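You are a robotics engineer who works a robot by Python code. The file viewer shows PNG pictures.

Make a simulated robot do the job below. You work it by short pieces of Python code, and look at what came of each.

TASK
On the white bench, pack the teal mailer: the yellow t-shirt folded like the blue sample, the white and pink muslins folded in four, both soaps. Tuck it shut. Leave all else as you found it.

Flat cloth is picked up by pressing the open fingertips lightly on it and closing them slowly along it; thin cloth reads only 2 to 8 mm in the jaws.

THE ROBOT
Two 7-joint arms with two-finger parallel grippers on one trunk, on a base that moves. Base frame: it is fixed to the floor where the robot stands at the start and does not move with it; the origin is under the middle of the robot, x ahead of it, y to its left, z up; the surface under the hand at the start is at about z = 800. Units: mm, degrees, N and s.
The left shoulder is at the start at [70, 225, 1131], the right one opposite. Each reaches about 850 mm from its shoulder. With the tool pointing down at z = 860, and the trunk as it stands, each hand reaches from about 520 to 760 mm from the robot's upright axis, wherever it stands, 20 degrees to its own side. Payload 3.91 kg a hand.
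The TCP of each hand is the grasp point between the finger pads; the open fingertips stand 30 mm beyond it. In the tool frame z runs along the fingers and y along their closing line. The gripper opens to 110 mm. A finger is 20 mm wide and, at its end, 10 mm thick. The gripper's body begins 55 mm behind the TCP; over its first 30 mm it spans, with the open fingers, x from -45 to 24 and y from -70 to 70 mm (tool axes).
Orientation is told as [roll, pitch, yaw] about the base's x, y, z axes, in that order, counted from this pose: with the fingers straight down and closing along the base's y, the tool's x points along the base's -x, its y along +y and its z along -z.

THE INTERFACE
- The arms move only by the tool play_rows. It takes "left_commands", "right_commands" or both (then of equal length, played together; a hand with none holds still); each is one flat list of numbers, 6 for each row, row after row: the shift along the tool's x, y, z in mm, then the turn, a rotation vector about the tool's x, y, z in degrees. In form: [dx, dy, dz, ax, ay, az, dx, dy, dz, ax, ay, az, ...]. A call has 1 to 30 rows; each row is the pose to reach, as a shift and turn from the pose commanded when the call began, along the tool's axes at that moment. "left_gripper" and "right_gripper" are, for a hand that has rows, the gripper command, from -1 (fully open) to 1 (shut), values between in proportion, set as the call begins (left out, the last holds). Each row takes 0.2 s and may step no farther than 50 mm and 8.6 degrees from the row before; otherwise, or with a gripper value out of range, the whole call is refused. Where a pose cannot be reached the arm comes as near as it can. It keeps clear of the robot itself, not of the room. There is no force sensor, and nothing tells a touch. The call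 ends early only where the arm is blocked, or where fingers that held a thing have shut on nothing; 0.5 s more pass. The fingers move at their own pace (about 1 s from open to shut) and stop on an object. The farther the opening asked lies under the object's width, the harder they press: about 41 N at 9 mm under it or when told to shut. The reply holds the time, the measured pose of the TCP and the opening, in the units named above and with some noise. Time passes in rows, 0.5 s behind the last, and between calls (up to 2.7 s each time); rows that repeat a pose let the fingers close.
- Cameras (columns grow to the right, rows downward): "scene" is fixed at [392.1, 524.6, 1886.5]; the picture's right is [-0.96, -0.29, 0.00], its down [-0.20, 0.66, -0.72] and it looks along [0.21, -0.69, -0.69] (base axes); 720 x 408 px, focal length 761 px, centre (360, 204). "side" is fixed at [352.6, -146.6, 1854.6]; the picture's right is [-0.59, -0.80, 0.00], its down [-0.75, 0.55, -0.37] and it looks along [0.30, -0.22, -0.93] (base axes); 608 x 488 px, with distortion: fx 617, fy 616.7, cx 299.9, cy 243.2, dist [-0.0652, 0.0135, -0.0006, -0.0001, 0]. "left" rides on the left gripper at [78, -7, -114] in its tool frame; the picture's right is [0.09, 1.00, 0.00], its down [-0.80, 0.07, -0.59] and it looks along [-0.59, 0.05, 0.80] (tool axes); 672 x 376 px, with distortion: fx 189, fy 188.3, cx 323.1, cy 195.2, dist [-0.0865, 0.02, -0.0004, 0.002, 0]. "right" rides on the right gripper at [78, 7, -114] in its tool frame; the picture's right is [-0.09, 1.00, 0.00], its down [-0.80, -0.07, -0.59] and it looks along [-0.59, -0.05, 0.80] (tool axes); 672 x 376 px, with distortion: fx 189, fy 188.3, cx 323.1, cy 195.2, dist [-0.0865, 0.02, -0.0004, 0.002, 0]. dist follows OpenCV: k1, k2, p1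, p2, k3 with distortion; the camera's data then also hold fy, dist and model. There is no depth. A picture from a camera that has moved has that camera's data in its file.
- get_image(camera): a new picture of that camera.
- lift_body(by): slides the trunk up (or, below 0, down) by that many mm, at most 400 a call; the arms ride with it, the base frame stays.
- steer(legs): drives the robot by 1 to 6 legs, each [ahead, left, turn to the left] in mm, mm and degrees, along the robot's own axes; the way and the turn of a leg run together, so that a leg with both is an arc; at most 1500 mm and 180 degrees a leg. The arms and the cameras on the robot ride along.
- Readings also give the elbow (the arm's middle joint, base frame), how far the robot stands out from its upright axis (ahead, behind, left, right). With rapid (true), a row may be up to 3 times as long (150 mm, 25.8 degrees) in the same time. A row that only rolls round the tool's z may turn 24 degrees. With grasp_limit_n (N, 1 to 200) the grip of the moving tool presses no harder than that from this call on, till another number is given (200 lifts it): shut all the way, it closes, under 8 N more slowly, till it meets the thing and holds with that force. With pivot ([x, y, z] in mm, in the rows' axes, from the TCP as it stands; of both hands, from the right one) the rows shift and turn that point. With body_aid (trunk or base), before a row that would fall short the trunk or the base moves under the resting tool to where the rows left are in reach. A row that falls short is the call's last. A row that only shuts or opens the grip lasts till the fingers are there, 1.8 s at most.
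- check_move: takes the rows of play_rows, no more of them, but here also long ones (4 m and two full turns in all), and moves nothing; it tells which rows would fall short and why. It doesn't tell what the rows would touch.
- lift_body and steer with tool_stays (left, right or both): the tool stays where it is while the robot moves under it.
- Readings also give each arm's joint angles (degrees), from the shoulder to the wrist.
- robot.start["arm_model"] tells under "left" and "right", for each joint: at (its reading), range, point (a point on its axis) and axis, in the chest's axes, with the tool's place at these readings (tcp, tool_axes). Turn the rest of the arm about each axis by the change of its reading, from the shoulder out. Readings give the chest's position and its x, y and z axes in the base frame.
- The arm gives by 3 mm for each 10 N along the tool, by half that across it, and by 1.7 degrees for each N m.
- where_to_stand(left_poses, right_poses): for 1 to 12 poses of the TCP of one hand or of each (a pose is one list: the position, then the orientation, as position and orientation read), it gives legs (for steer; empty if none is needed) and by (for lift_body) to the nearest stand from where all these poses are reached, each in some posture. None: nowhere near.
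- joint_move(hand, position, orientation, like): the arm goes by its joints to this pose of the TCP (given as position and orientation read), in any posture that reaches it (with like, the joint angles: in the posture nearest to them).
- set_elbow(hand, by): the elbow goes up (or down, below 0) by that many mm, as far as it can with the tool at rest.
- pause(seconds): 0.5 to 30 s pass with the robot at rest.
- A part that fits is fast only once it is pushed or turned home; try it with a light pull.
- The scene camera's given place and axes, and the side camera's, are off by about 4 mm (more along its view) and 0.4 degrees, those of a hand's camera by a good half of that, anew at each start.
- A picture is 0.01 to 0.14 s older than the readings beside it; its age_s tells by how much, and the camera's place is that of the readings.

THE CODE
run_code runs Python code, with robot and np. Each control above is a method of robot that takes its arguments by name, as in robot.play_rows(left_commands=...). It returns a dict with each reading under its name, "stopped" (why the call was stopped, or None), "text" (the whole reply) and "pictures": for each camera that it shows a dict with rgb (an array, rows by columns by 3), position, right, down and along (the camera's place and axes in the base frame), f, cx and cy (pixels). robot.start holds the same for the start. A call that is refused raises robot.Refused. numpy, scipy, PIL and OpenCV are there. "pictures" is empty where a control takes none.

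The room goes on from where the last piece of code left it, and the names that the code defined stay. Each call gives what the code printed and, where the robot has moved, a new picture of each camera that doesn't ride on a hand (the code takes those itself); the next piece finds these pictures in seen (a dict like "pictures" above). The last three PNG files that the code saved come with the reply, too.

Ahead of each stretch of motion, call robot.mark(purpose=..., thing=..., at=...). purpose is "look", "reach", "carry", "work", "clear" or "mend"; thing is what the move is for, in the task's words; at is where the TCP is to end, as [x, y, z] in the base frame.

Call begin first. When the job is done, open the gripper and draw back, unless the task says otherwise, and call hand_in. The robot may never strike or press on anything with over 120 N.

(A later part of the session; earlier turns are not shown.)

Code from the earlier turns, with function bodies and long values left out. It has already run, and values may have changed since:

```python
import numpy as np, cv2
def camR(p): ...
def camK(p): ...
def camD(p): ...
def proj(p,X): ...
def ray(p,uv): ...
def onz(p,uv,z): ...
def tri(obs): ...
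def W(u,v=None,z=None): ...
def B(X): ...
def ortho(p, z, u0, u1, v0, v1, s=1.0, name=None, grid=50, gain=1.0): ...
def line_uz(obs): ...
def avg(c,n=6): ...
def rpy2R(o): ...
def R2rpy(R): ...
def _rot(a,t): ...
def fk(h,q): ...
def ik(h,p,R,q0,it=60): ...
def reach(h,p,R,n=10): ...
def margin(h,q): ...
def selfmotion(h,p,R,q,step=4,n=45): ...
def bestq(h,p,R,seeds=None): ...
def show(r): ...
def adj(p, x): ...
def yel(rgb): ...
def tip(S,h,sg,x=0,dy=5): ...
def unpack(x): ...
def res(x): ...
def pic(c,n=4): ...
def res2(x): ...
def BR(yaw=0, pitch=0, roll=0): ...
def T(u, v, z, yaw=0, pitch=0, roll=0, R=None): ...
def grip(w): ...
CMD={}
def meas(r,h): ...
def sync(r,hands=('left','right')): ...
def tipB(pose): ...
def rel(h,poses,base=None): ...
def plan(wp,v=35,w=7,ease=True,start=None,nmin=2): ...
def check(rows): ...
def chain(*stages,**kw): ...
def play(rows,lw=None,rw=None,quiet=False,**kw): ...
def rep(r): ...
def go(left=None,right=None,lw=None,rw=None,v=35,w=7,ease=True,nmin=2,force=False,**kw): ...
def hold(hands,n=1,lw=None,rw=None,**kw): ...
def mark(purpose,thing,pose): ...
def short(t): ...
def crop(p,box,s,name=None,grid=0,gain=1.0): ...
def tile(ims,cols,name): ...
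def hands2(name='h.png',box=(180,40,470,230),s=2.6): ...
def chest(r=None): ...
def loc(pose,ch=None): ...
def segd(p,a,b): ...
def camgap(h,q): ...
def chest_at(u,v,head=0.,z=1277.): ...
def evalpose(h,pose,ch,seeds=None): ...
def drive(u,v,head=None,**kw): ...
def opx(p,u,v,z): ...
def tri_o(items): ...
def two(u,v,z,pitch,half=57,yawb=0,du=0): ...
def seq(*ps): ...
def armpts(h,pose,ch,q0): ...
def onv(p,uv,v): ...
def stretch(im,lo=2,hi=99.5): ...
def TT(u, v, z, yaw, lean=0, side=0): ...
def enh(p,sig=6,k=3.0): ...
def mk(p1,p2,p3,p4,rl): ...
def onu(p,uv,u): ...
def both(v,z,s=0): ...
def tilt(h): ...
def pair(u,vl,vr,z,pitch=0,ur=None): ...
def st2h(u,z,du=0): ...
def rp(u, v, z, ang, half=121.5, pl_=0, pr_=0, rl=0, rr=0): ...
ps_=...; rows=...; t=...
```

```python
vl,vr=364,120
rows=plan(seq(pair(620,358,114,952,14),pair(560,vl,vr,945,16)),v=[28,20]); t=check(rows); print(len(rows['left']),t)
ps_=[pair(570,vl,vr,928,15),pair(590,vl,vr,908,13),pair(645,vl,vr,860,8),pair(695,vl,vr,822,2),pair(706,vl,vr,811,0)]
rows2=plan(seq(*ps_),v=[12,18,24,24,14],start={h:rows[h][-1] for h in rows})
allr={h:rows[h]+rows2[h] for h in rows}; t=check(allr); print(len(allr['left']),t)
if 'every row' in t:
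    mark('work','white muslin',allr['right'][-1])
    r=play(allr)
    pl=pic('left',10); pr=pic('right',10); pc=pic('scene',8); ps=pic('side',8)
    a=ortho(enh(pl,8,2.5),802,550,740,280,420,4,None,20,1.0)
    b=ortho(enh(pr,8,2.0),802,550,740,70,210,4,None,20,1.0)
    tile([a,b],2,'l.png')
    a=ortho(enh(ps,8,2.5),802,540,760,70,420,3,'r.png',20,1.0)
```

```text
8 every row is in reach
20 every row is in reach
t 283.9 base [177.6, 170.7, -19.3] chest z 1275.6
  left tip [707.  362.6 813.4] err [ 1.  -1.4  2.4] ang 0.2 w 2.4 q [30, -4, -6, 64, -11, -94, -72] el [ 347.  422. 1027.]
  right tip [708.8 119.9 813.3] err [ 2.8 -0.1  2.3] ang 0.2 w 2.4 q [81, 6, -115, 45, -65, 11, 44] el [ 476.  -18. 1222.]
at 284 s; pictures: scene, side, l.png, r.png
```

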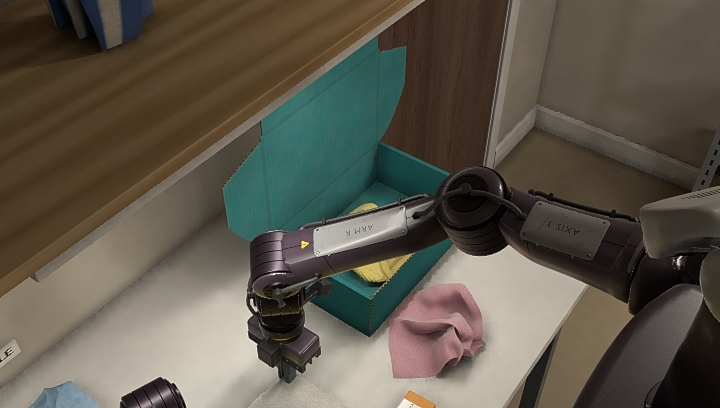

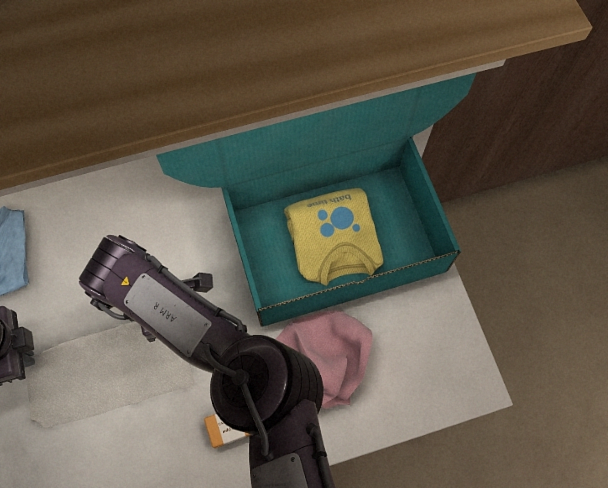

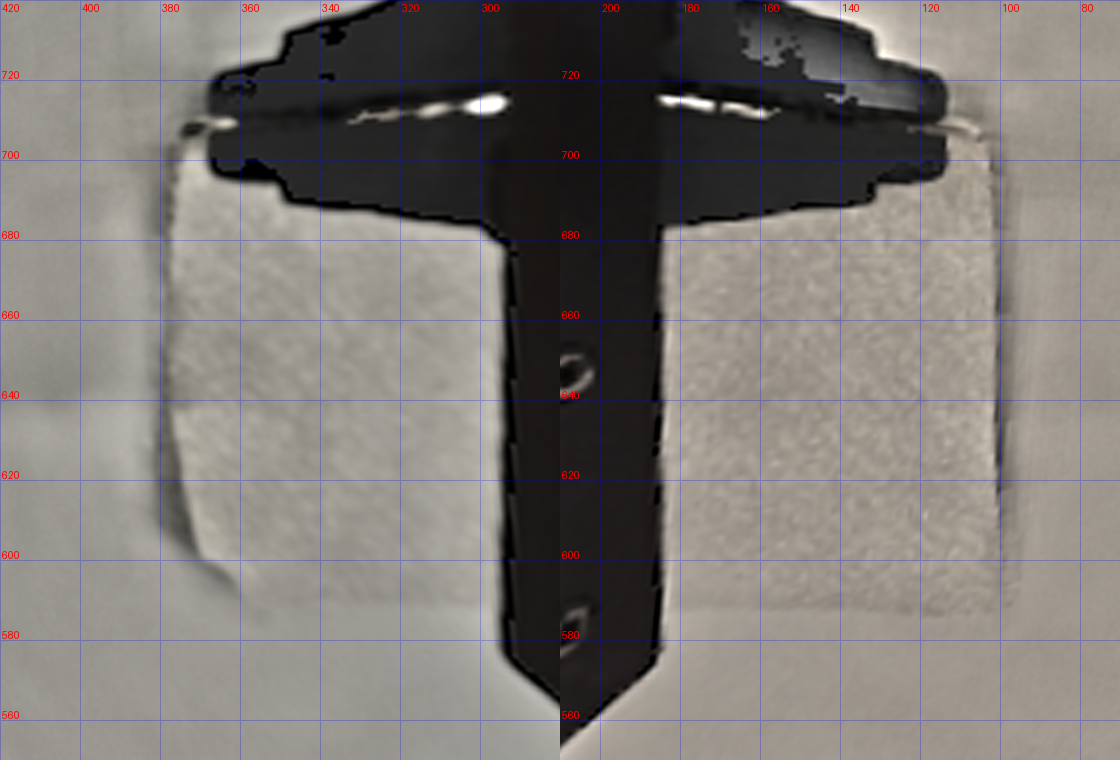

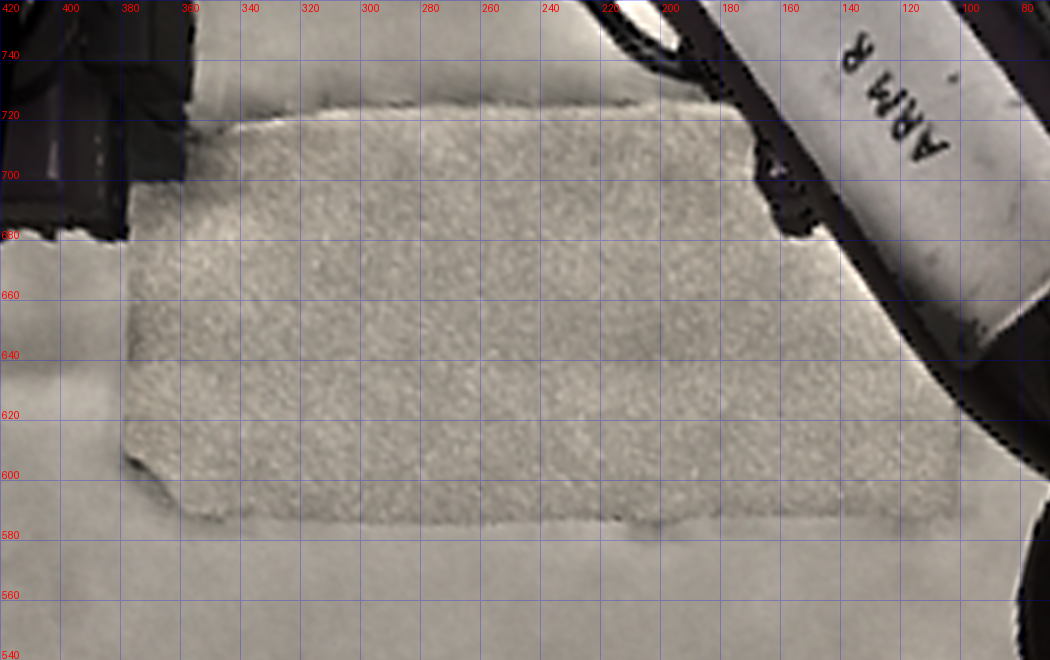

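```python
uc,vc=660,239.5
mark('clear','white muslin',CMD['right'])
r=hold(['left','right'],2,lw=34,rw=34,grasp_limit_n=200,quiet=True)
ps_=[pair(712,vl,vr,822,1),pair(712,vl-3,vr+3,852,8),
     {'left':T(665,vc+105,862,yaw=-45,pitch=20),'right':T(718,vc-90,866,yaw=135,pitch=3)},
     {'left':T(612,vc+50,852,yaw=-6,pitch=12),'right':T(718,vc-35,852,yaw=170,pitch=3)},
     rp(uc,vc,824,90,54,2,0)]
rows=plan(seq(*ps_),v=[10,26,32,32,24],w=8); t=check(rows); print(len(rows['left']),t)
print(check(plan(seq(*ps_,rp(uc,vc,797,90,54)))))
```

```text
21 every row is in reach
every row is in reach
at 285 s; pictures: scene, side
```

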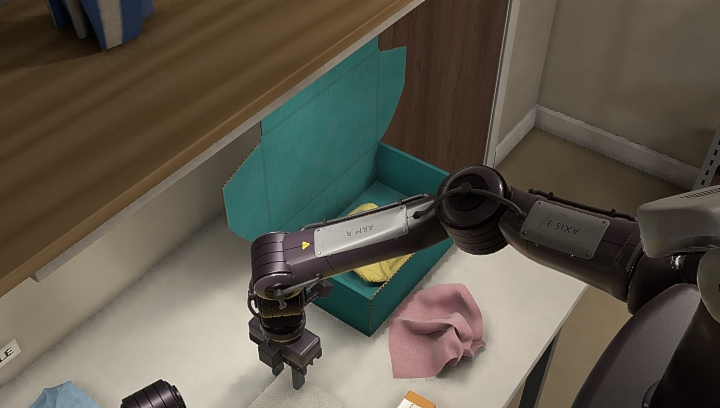

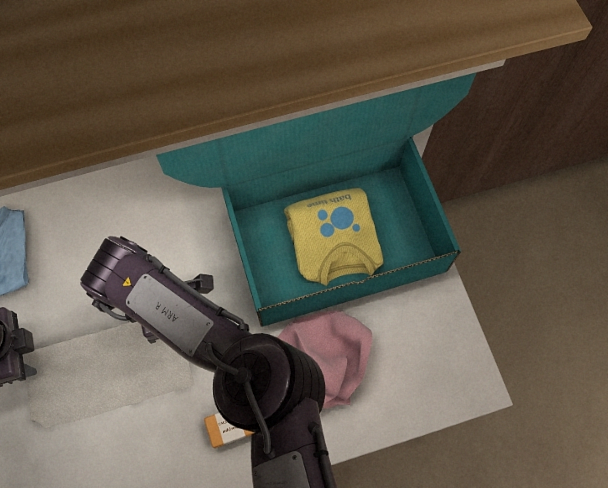

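```python
mark('reach','white muslin',rows['right'][-1])
r=play(rows,lw=70,rw=70)
pl=pic('left',10); pr=pic('right',10)
ortho(enh(pl,8,2.5),802,560,680,80,400,4,'l.png',20,1.0)
ortho(enh(pr,8,2.0),802,640,760,80,400,4,'r.png',20,1.0)
```

```text
t 292.8 base [177.6, 170.7, -19.3] chest z 1275.3
  left tip [605.8 238.6 824.5] err [-0.2 -0.9  0.5] ang 0.3 w 70.2 q [16, -6, -30, 84, 13, -100, 18] el [280. 407. 995.]
  right tip [715.4 239.  823.3] err [ 1.4 -0.5 -0.7] ang 0.3 w 70.4 q [58, -13, -26, 22, -55, -72, -102] el [ 437.   72. 1138.]
at 293 s; pictures: scene, side, l.png, r.png
```

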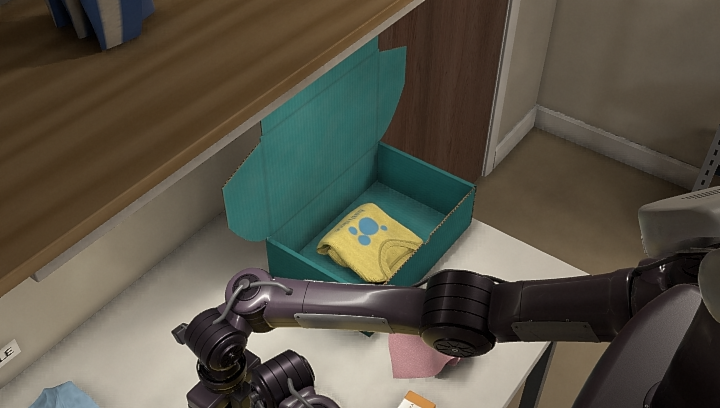

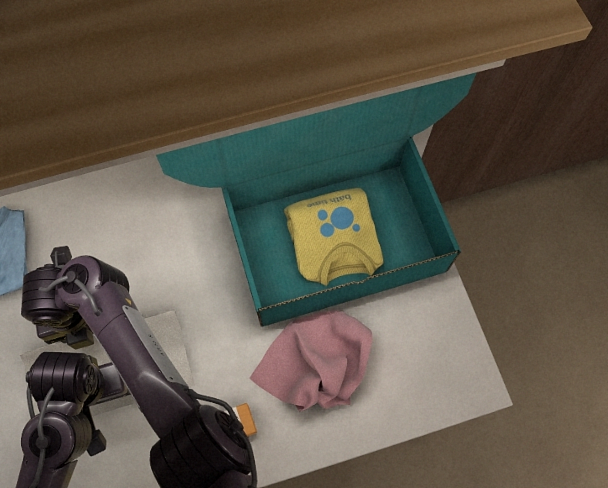

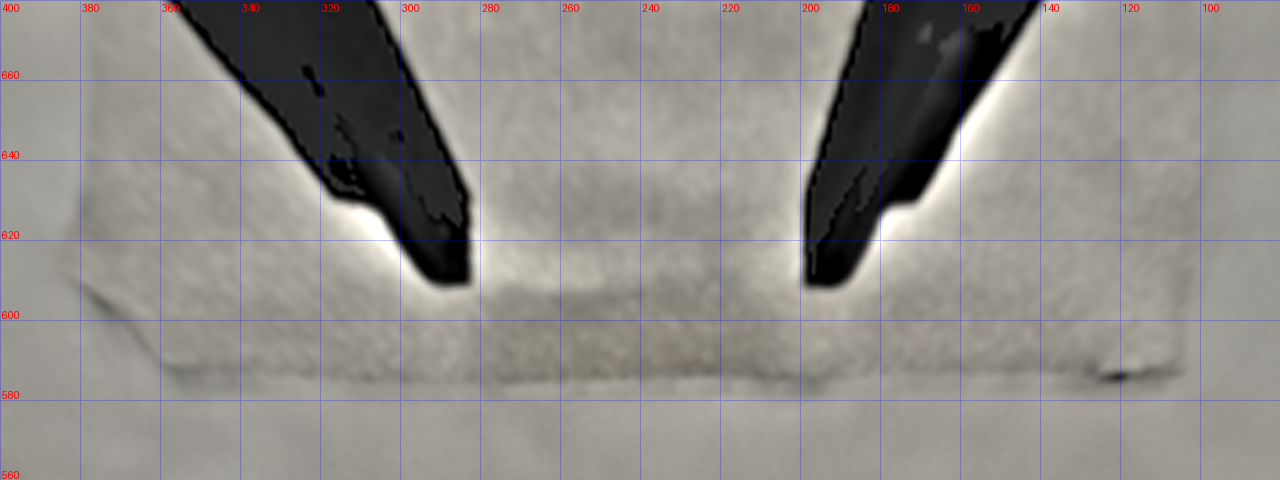

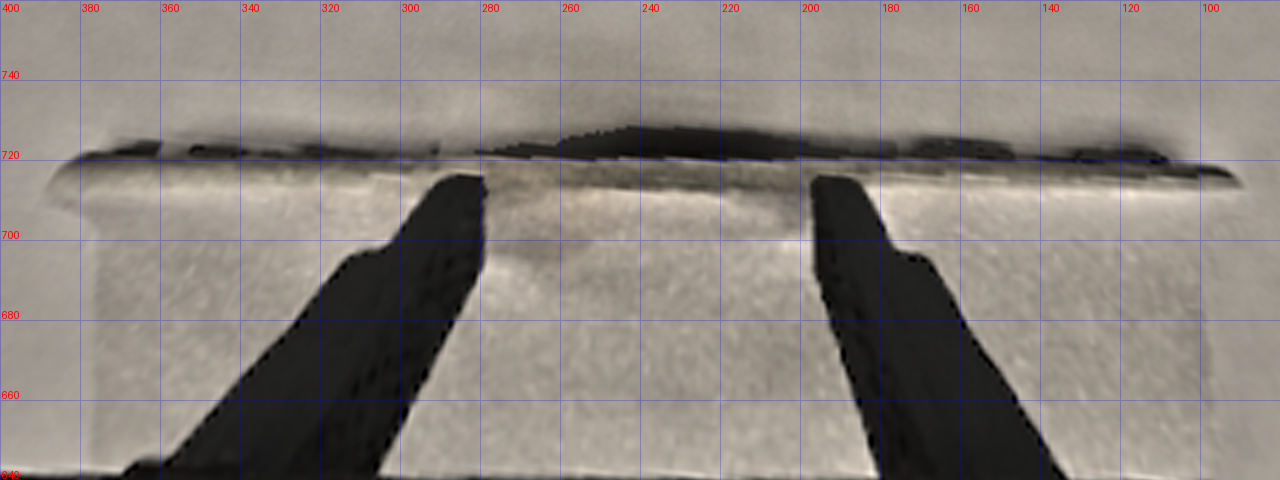

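```python
c=rp(uc,239,798.3,90,54)
mark('reach','white muslin',c['right'])
r=go(left=[rp(uc,239,806,90,54)['left'],c['left']],right=[rp(uc,239,806,90,54)['right'],c['right']],v=[14,6])
for h in ('left','right'): print(h,tilt(h))
mark('work','white muslin',c['right'])
r=hold(['left','right'],10,lw=0,rw=0,grasp_limit_n=7)
pl=pic('left',8); pr=pic('right',8)
a=crop(enh(pl,8,2.0),(170,100,480,225),4,'l.png',20,1.0)
b=crop(enh(pr,8,2.0),(170,100,480,225),4,'r.png',20,1.0)
```

```text
t 294.0 base [177.6, 170.7, -19.3] chest z 1275.6
  left tip [605.9 237.9 801.2] err [-0.1 -1.1  2.9] ang 0.5 w 70.4 q [17, -7, -28, 79, 12, -97, 17] el [282. 400. 997.]
  right tip [715.9 239.6 801.8] err [1.9 0.6 3.5] ang 0.2 w 70.4 q [59, -14, -27, 17, -48, -68, -108] el [ 436.   78. 1141.]
left closing line [-0.  1.] rises -0.10 deg; lean of fingers u 0.50 v -0.10
right closing line [ 0. -1.] rises -0.10 deg; lean of fingers u 0.20 v 0.10
t 300.6 base [177.6, 170.7, -19.3] chest z 1275.4
  left tip [606.4 237.2 801.2] err [ 0.4 -1.8  2.9] ang 0.4 w 15.0 q [17, -8, -28, 79, 12, -97, 17] el [282. 398. 997.]
  right tip [715.8 240.8 801.9] err [1.8 1.8 3.6] ang 0.4 w 15.8 q [59, -14, -27, 16, -48, -68, -108] el [ 438.   80. 1142.]
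at 301 s; pictures: scene, side, l.png, r.png
```

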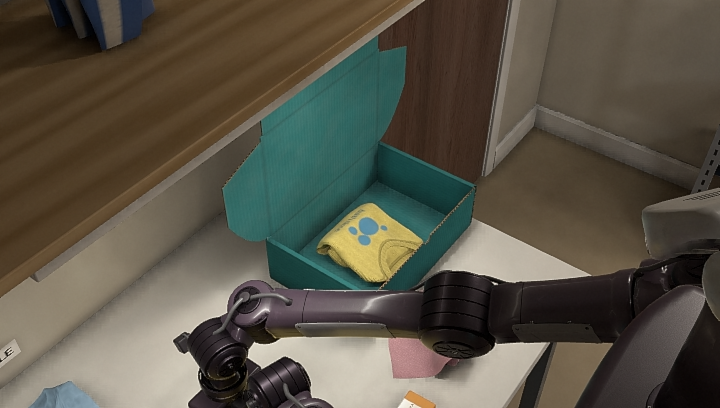

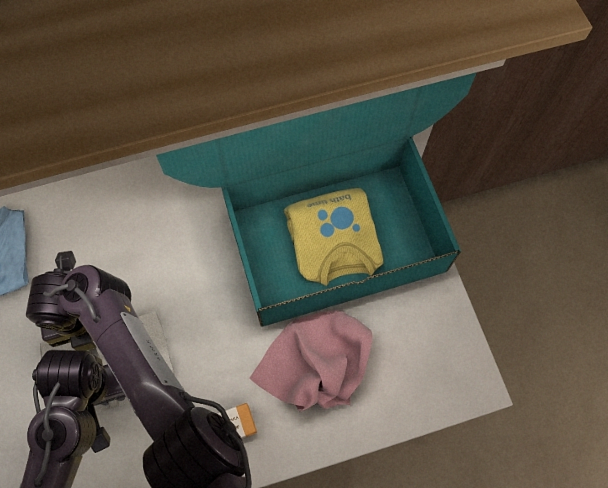

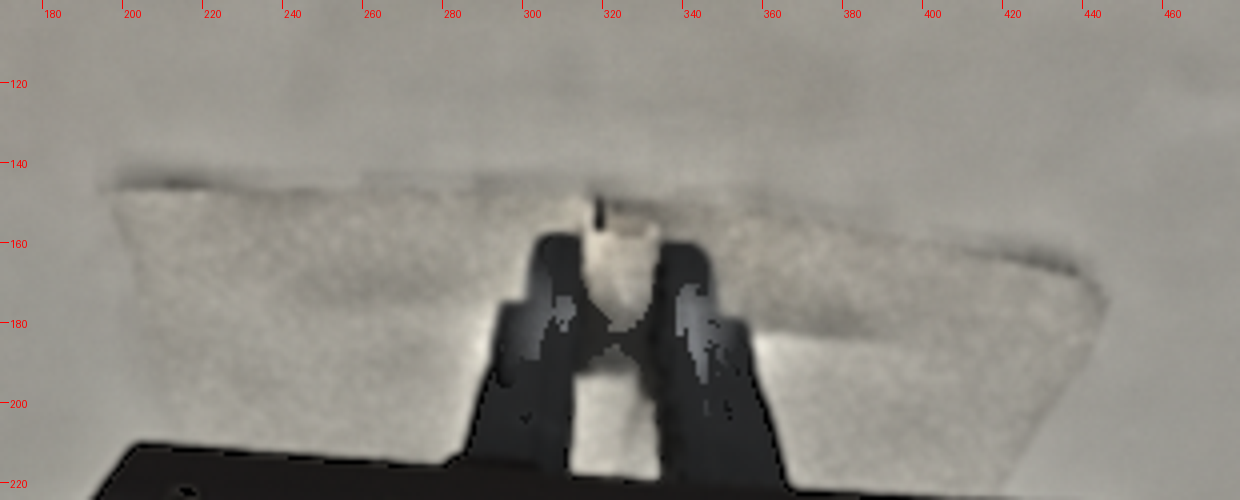

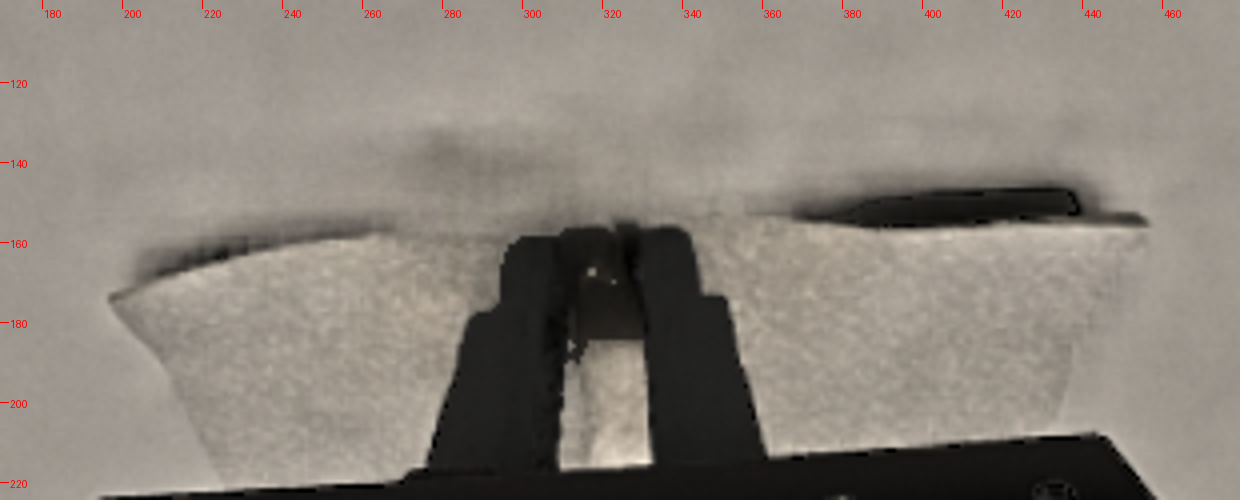

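```python
r=hold(['left','right'],5,lw=0,rw=0,grasp_limit_n=25)
pl=pic('left',8); pr=pic('right',8)
a=crop(enh(pl,8,2.0),(170,100,480,225),4,'l.png',20,1.0)
b=crop(enh(pr,8,2.0),(170,100,480,225),4,'r.png',20,1.0)
ortho(enh(pl,8,2.5),802,560,680,100,380,4,'s.png',20,1.0)
```

```text
t 301.7 base [177.6, 170.7, -19.3] chest z 1275.4
  left tip [606.2 237.6 801.3] err [ 0.2 -1.4  3. ] ang 0.3 w 13.8 q [17, -8, -28, 79, 12, -97, 17] el [282. 398. 997.]
  right tip [715.6 241.  802.2] err [1.6 2.  3.9] ang 0.1 w 12.8 q [59, -14, -27, 16, -48, -68, -108] el [ 438.   80. 1143.]
at 302 s; pictures: scene, side, l.png, r.png, s.png
```

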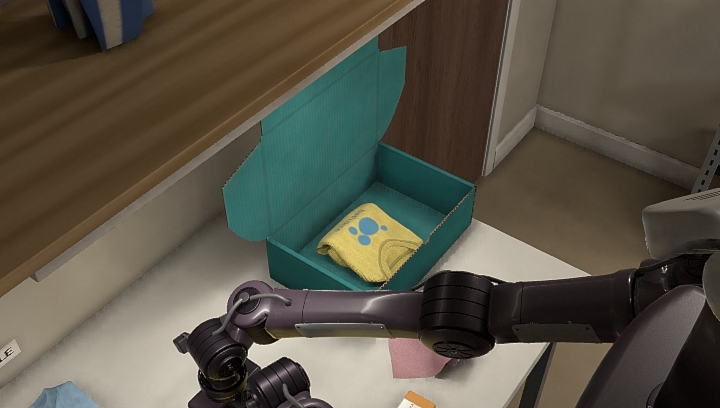

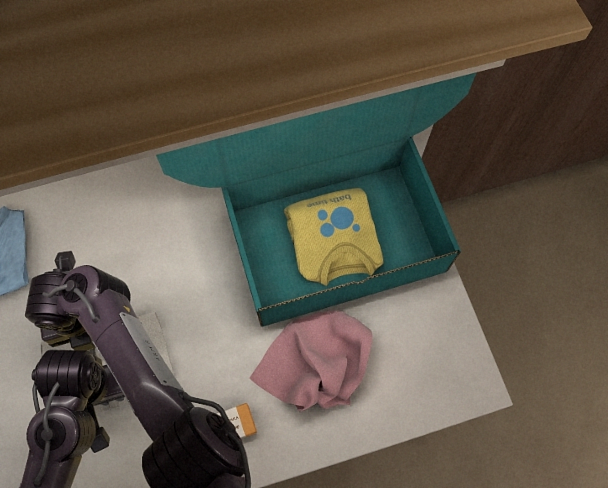

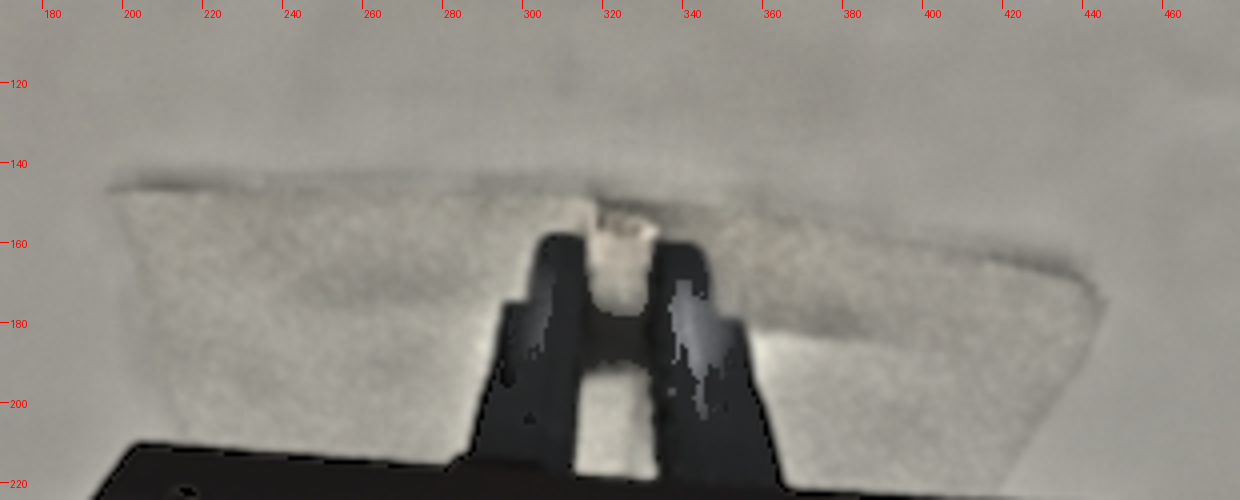

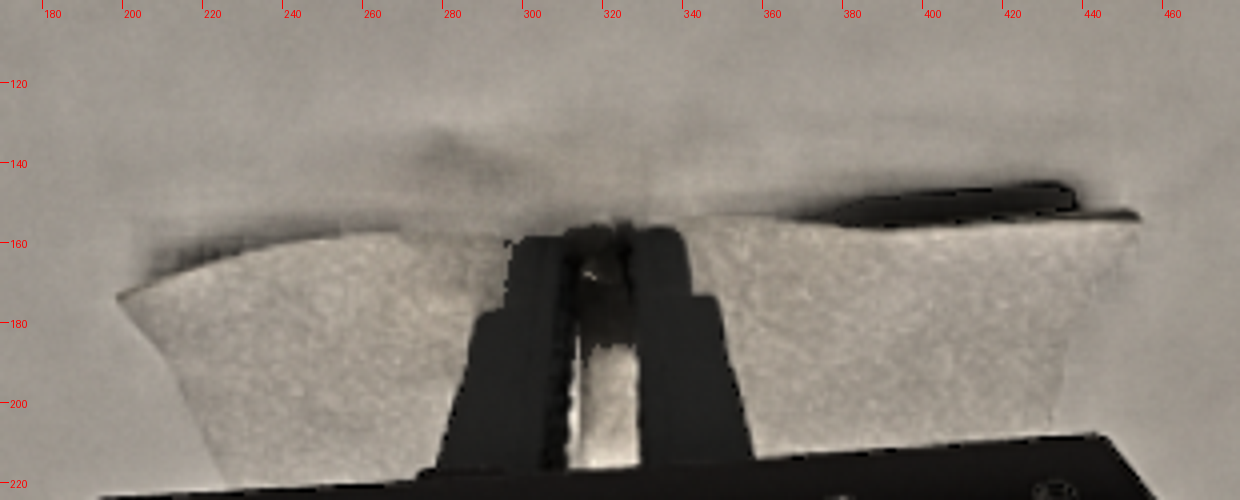

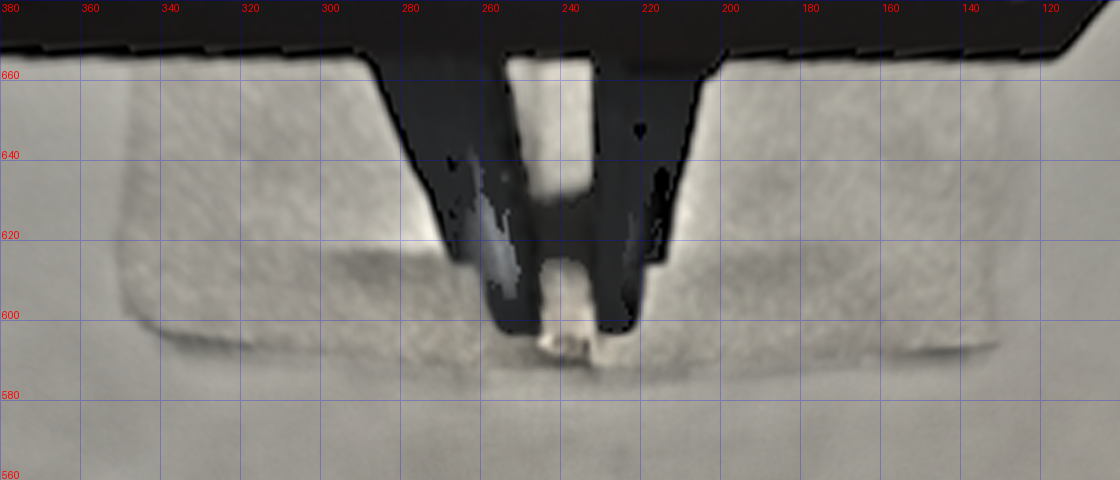

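```python
c=rp(uc,239,803,90,54)
r=play({h:[c[h]]*4 for h in c},lw=0,rw=0,grasp_limit_n=45)
pl=pic('left',8); pr=pic('right',8)
a=crop(pl,(270,130,380,225),7,'l.png',20,1.3)
b=crop(pr,(270,130,380,225),7,'r.png',20,1.3)
tile([a,b],2,'l.png')
```

```text
t 303.0 base [177.6, 170.7, -19.3] chest z 1275.3
  left tip [606.1 238.  803.1] err [ 0.1 -1.   0.1] ang 0.3 w 12.6 q [17, -7, -28, 80, 12, -98, 17] el [281. 399. 997.]
  right tip [716.1 240.1 804.1] err [2.1 1.1 1.1] ang 0.4 w 9.7 q [59, -14, -28, 18, -50, -68, -106] el [ 437.   76. 1140.]
at 303 s; pictures: scene, side, r.png, l.png
```

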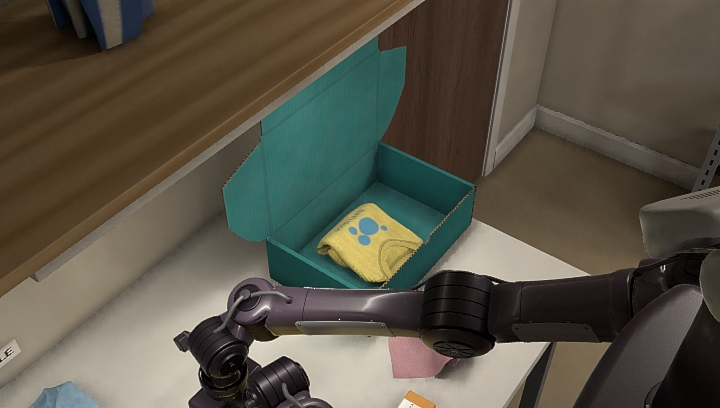

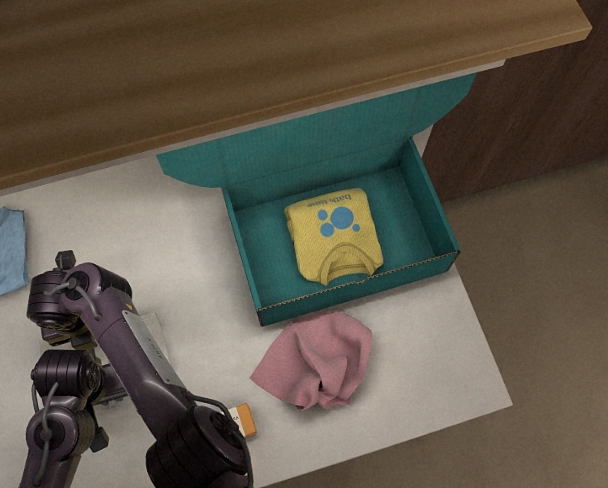

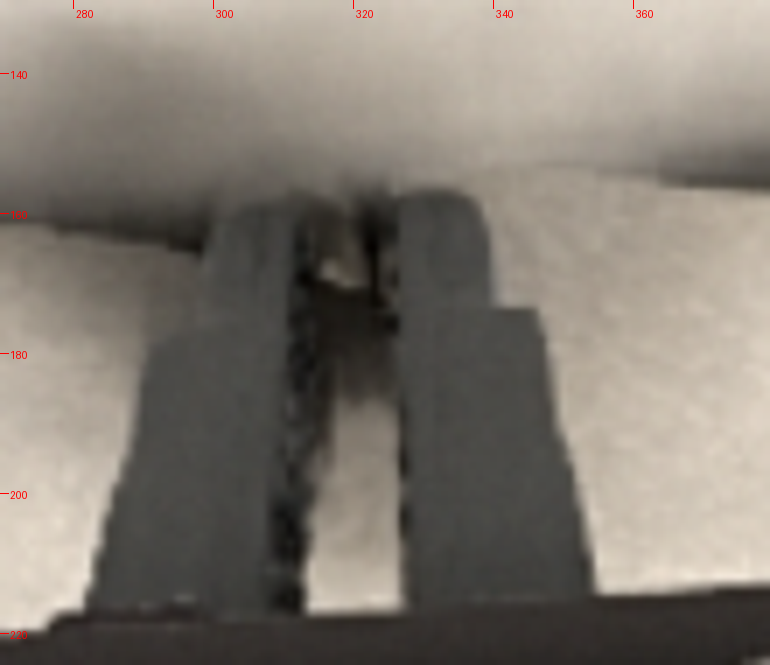

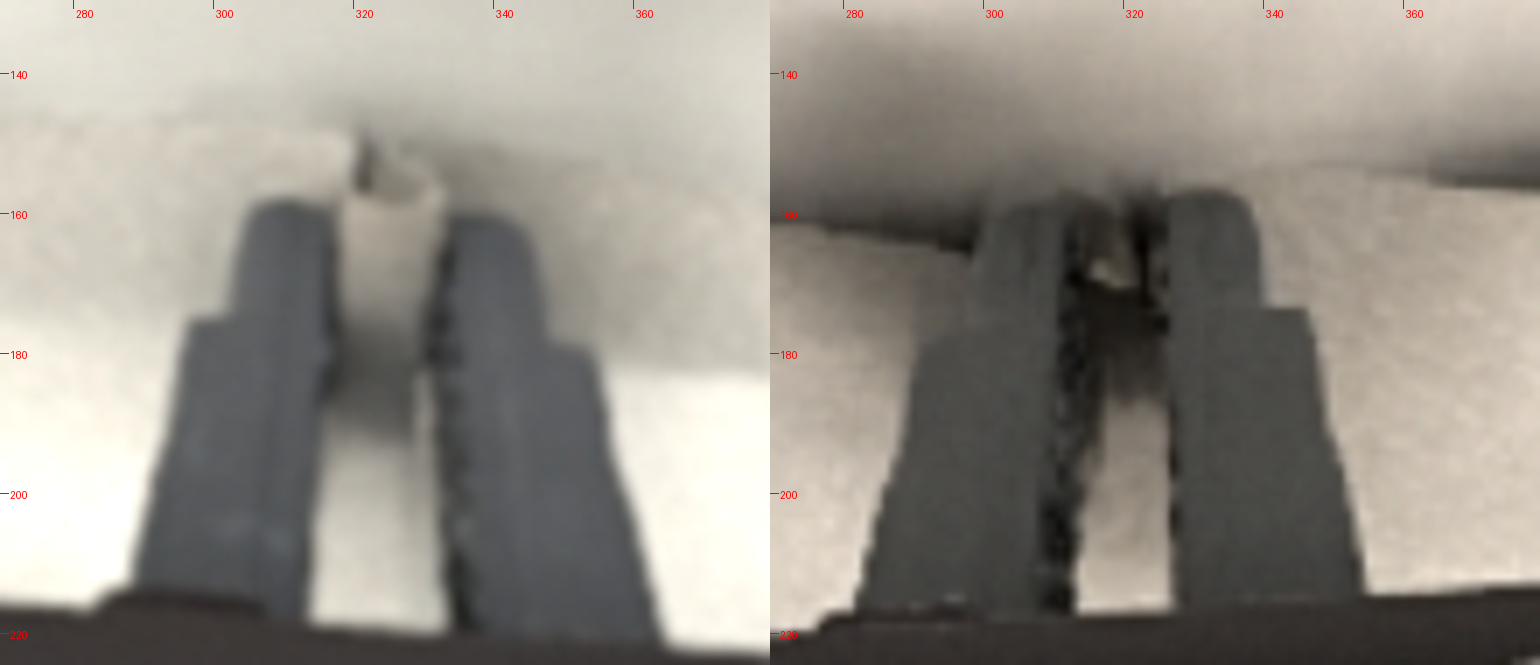

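```python
mark('work','white muslin',rp(uc,239,863,90,54)['right'])
r=robot.lift_body(by=60); sync(r); rep(r)
pl=pic('left',8); pr=pic('right',8)
a=crop(enh(pl,8,2.0),(220,80,430,225),4,'l.png',20,1.0)
b=crop(enh(pr,8,2.0),(220,80,430,225),4,'r.png',20,1.0)
tile([a,b],2,'l.png')
```

```text
t 304.2 base [177.6, 170.7, -19.3] chest z 1335.7
  left tip [606.1 238.4 862.6] err [0. 0. 0.] ang 0.0 w 12.6 q [17, -7, -29, 80, 15, -98, 14] el [ 282.  399. 1057.]
  right tip [715.2 239.2 860.7] err [0. 0. 0.] ang 0.0 w 2.6 q [58, -14, -27, 18, -49, -68, -108] el [ 436.   76. 1198.]
at 304 s; pictures: scene, side, r.png, l.png
```

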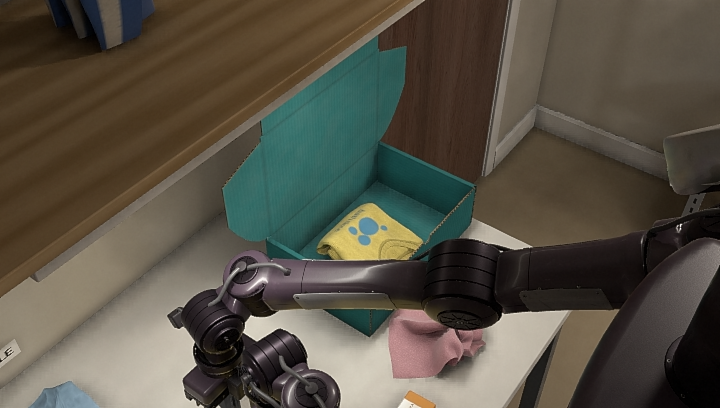

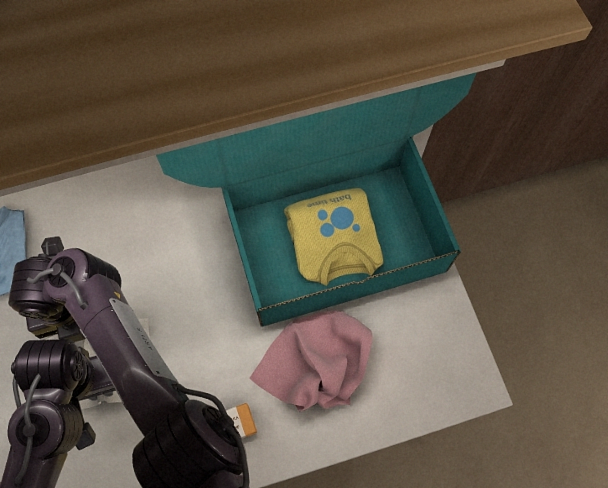

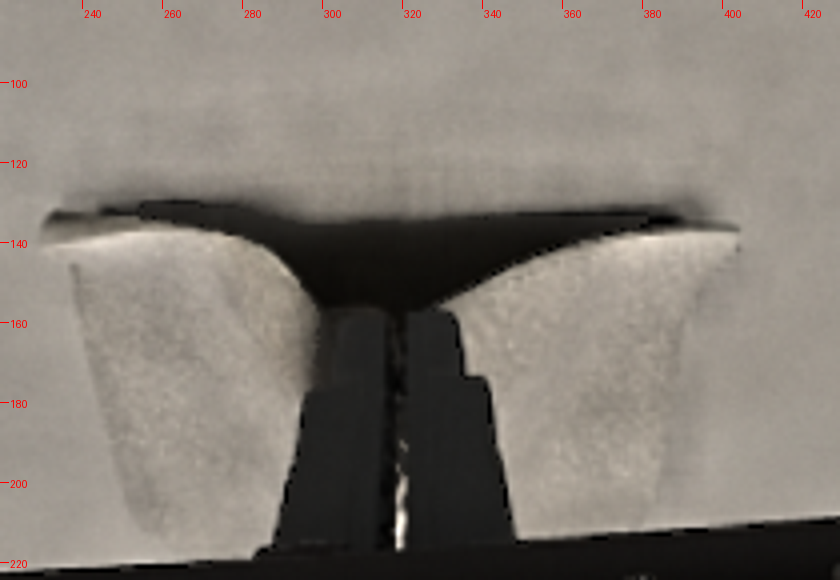

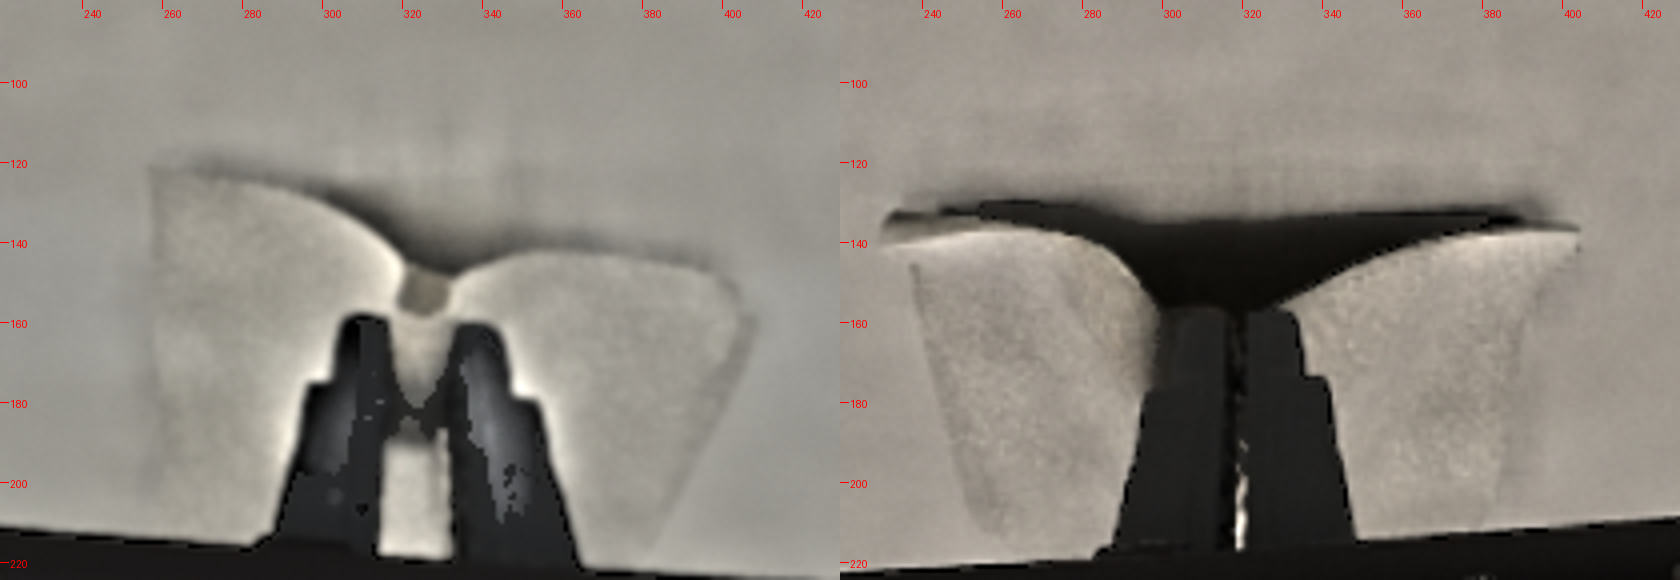

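```python
best=None
for pa in ((10,18,25,27),(14,24,30,30),(16,28,34,32)):
    ps_=[rp(662,238,915,84,54.3,pa[0],pa[0]),rp(670,234,965,60,54.3,pa[1],pa[1]),rp(685,228,1005,28,54.3,pa[2],pa[2]),rp(700,222,1030,0,54.3,pa[3],pa[3])]
    rows=plan(seq(*ps_),v=28,w=7); t=check(rows); print(pa,len(rows['left']),t)
    if 'every row' in t: best=rows; break
if best:
    mark('carry','white muslin',rows['right'][-1])
    r=play(rows)
    pl=pic('left',8); pr=pic('right',8); pc=pic('scene',6)
    a=crop(enh(pl,8,2.0),(250,80,380,200),6,'l.png',20,1.0)
    b=crop(enh(pr,8,2.0),(270,80,400,200),6,'r.png',20,1.0)
    tile([a,b],2,'l.png')
    crop(enh(pc,8,2.0),(180,290,340,408),7,'r.png',20,1.0)
```

```text
(10, 18, 25, 27) 16 left hand would fall short: row 5, 7, 8, 9, 10, 11, 12, 13, 14, 15, 16 (row 5: the arm would meet the robot's body; short by 13.0 mm and 6.0 degrees; the last pose is in reach with the trunk moved by -100.0 mm; with body_aid the robot looks for a place from which the rows are in reach)
(14, 24, 30, 30) 17 every row is in reach
t 308.0 base [177.6, 170.7, -19.3] chest z 1335.6
  left tip [ 699.8  275.8 1030.7] err [-0.2 -0.5  0.7] ang 0.4 w 12.2 q [23, 2, -24, 100, -23, -93, -43] el [ 316.  448. 1068.]
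  right tip [ 698.   167.5 1032.1] err [-2.  -0.2  2.1] ang 0.4 w 2.6 q [24, 0, -21, 99, -38, -94, -31] el [ 319.    3. 1069.]
at 308 s; pictures: scene, side, l.png, r.png
```

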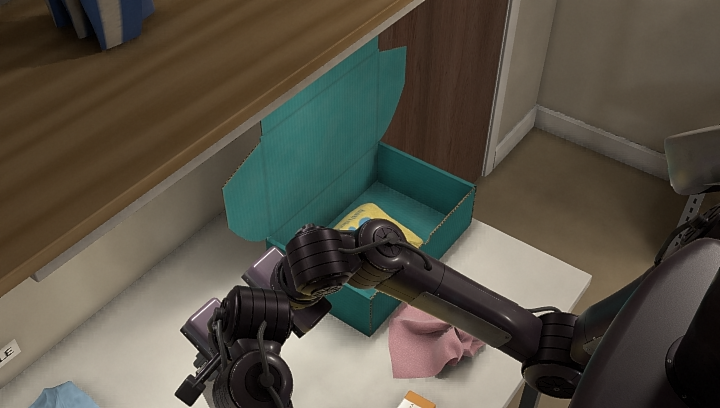

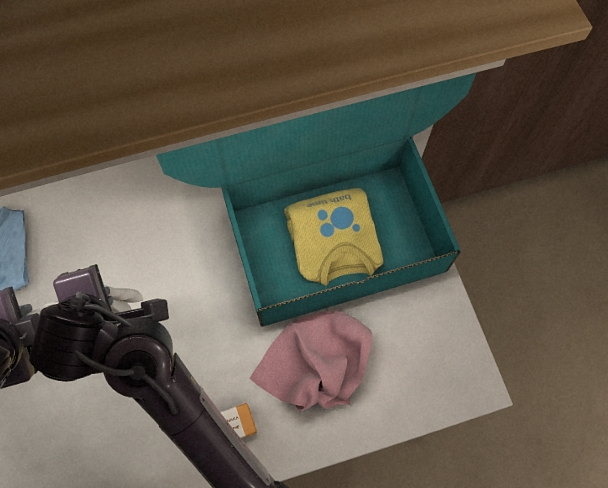

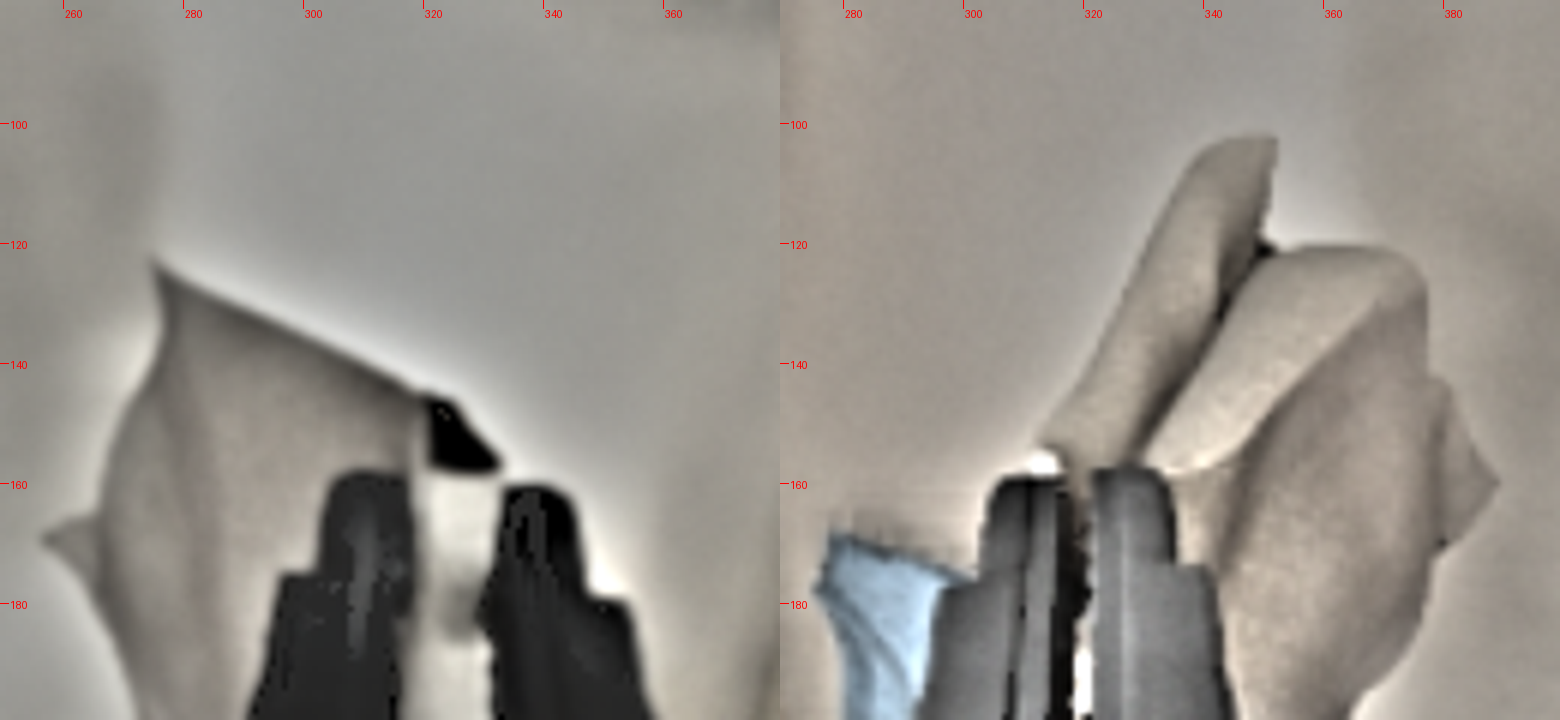

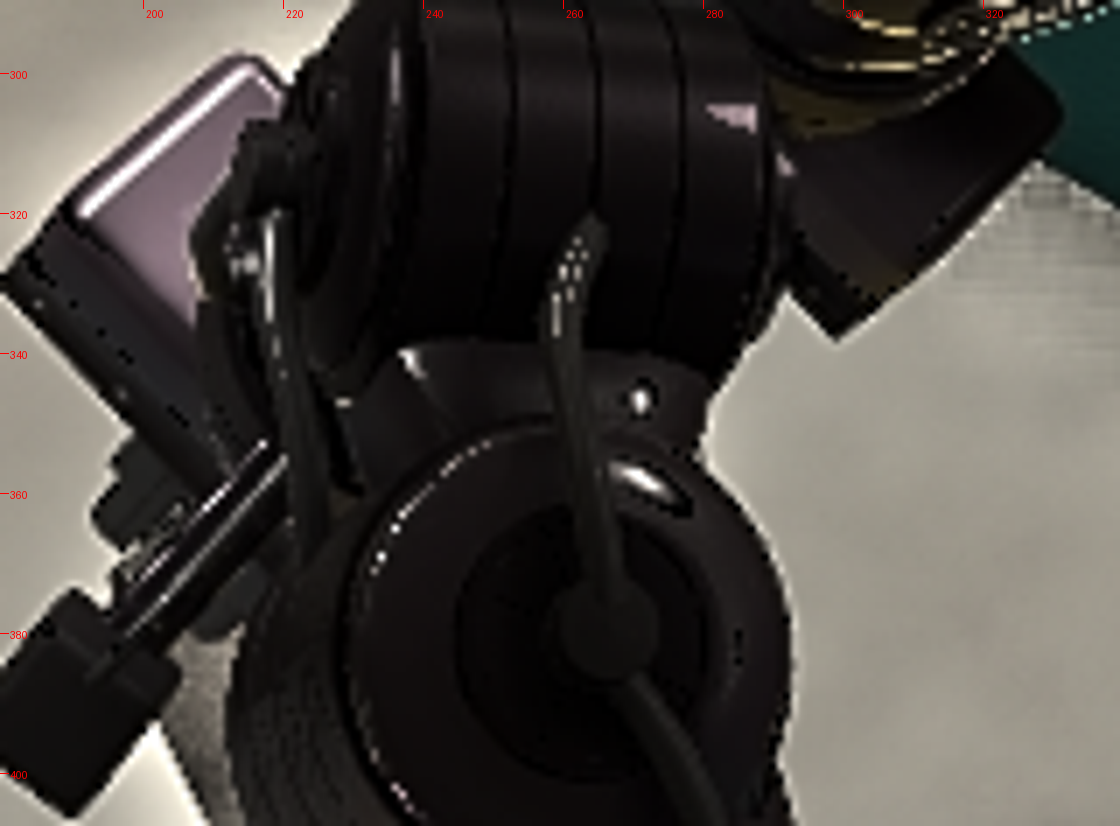

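```python
pl=pic('left',12); pr=pic('right',12); ps=pic('side',8)
X,e=tri([(pl,(256,169)),(pr,(388.5,160))]); print(B(X).round(),e)
a=crop(enh(pl,8,2.0),(235,100,355,225),7,'l.png',10,1.0)
b=crop(enh(pr,8,2.0),(290,90,410,225),7,'r.png',10,1.0)
tile([a,b],2,'l.png')
crop(enh(ps,8,2.0),(80,270,180,340),10,'r.png',10,1.0)
for z in (1020,980,940,900,860,830):
    print(z,'L',[proj(pl,W(700,v,z)).round(0).tolist() for v in (295,250,200,150)],'R',[proj(pr,W(700,v,z)).round(0).tolist() for v in (120,155,200,250)])
```

```text
[669. 215. 896.] [0.6, 0.6]
1020 L [[319.0, 145.0], [316.0, 188.0], [313.0, 224.0], [311.0, 251.0]] R [[320.0, 110.0], [324.0, 151.0], [328.0, 193.0], [331.0, 228.0]]
980 L [[299.0, 131.0], [299.0, 170.0], [299.0, 204.0], [298.0, 230.0]] R [[342.0, 100.0], [343.0, 136.0], [344.0, 175.0], [345.0, 208.0]]
940 L [[285.0, 120.0], [286.0, 156.0], [287.0, 188.0], [288.0, 213.0]] R [[358.0, 93.0], [358.0, 125.0], [357.0, 160.0], [357.0, 191.0]]
900 L [[274.0, 112.0], [276.0, 144.0], [278.0, 174.0], [279.0, 199.0]] R [[370.0, 88.0], [369.0, 117.0], [368.0, 149.0], [366.0, 178.0]]
860 L [[265.0, 105.0], [268.0, 135.0], [270.0, 164.0], [272.0, 187.0]] R [[379.0, 84.0], [378.0, 110.0], [376.0, 139.0], [374.0, 167.0]]
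830 L [[260.0, 101.0], [263.0, 130.0], [265.0, 157.0], [268.0, 179.0]] R [[385.0, 81.0], [383.0, 106.0], [381.0, 134.0], [379.0, 160.0]]
at 308 s; pictures: l.png, r.png
```

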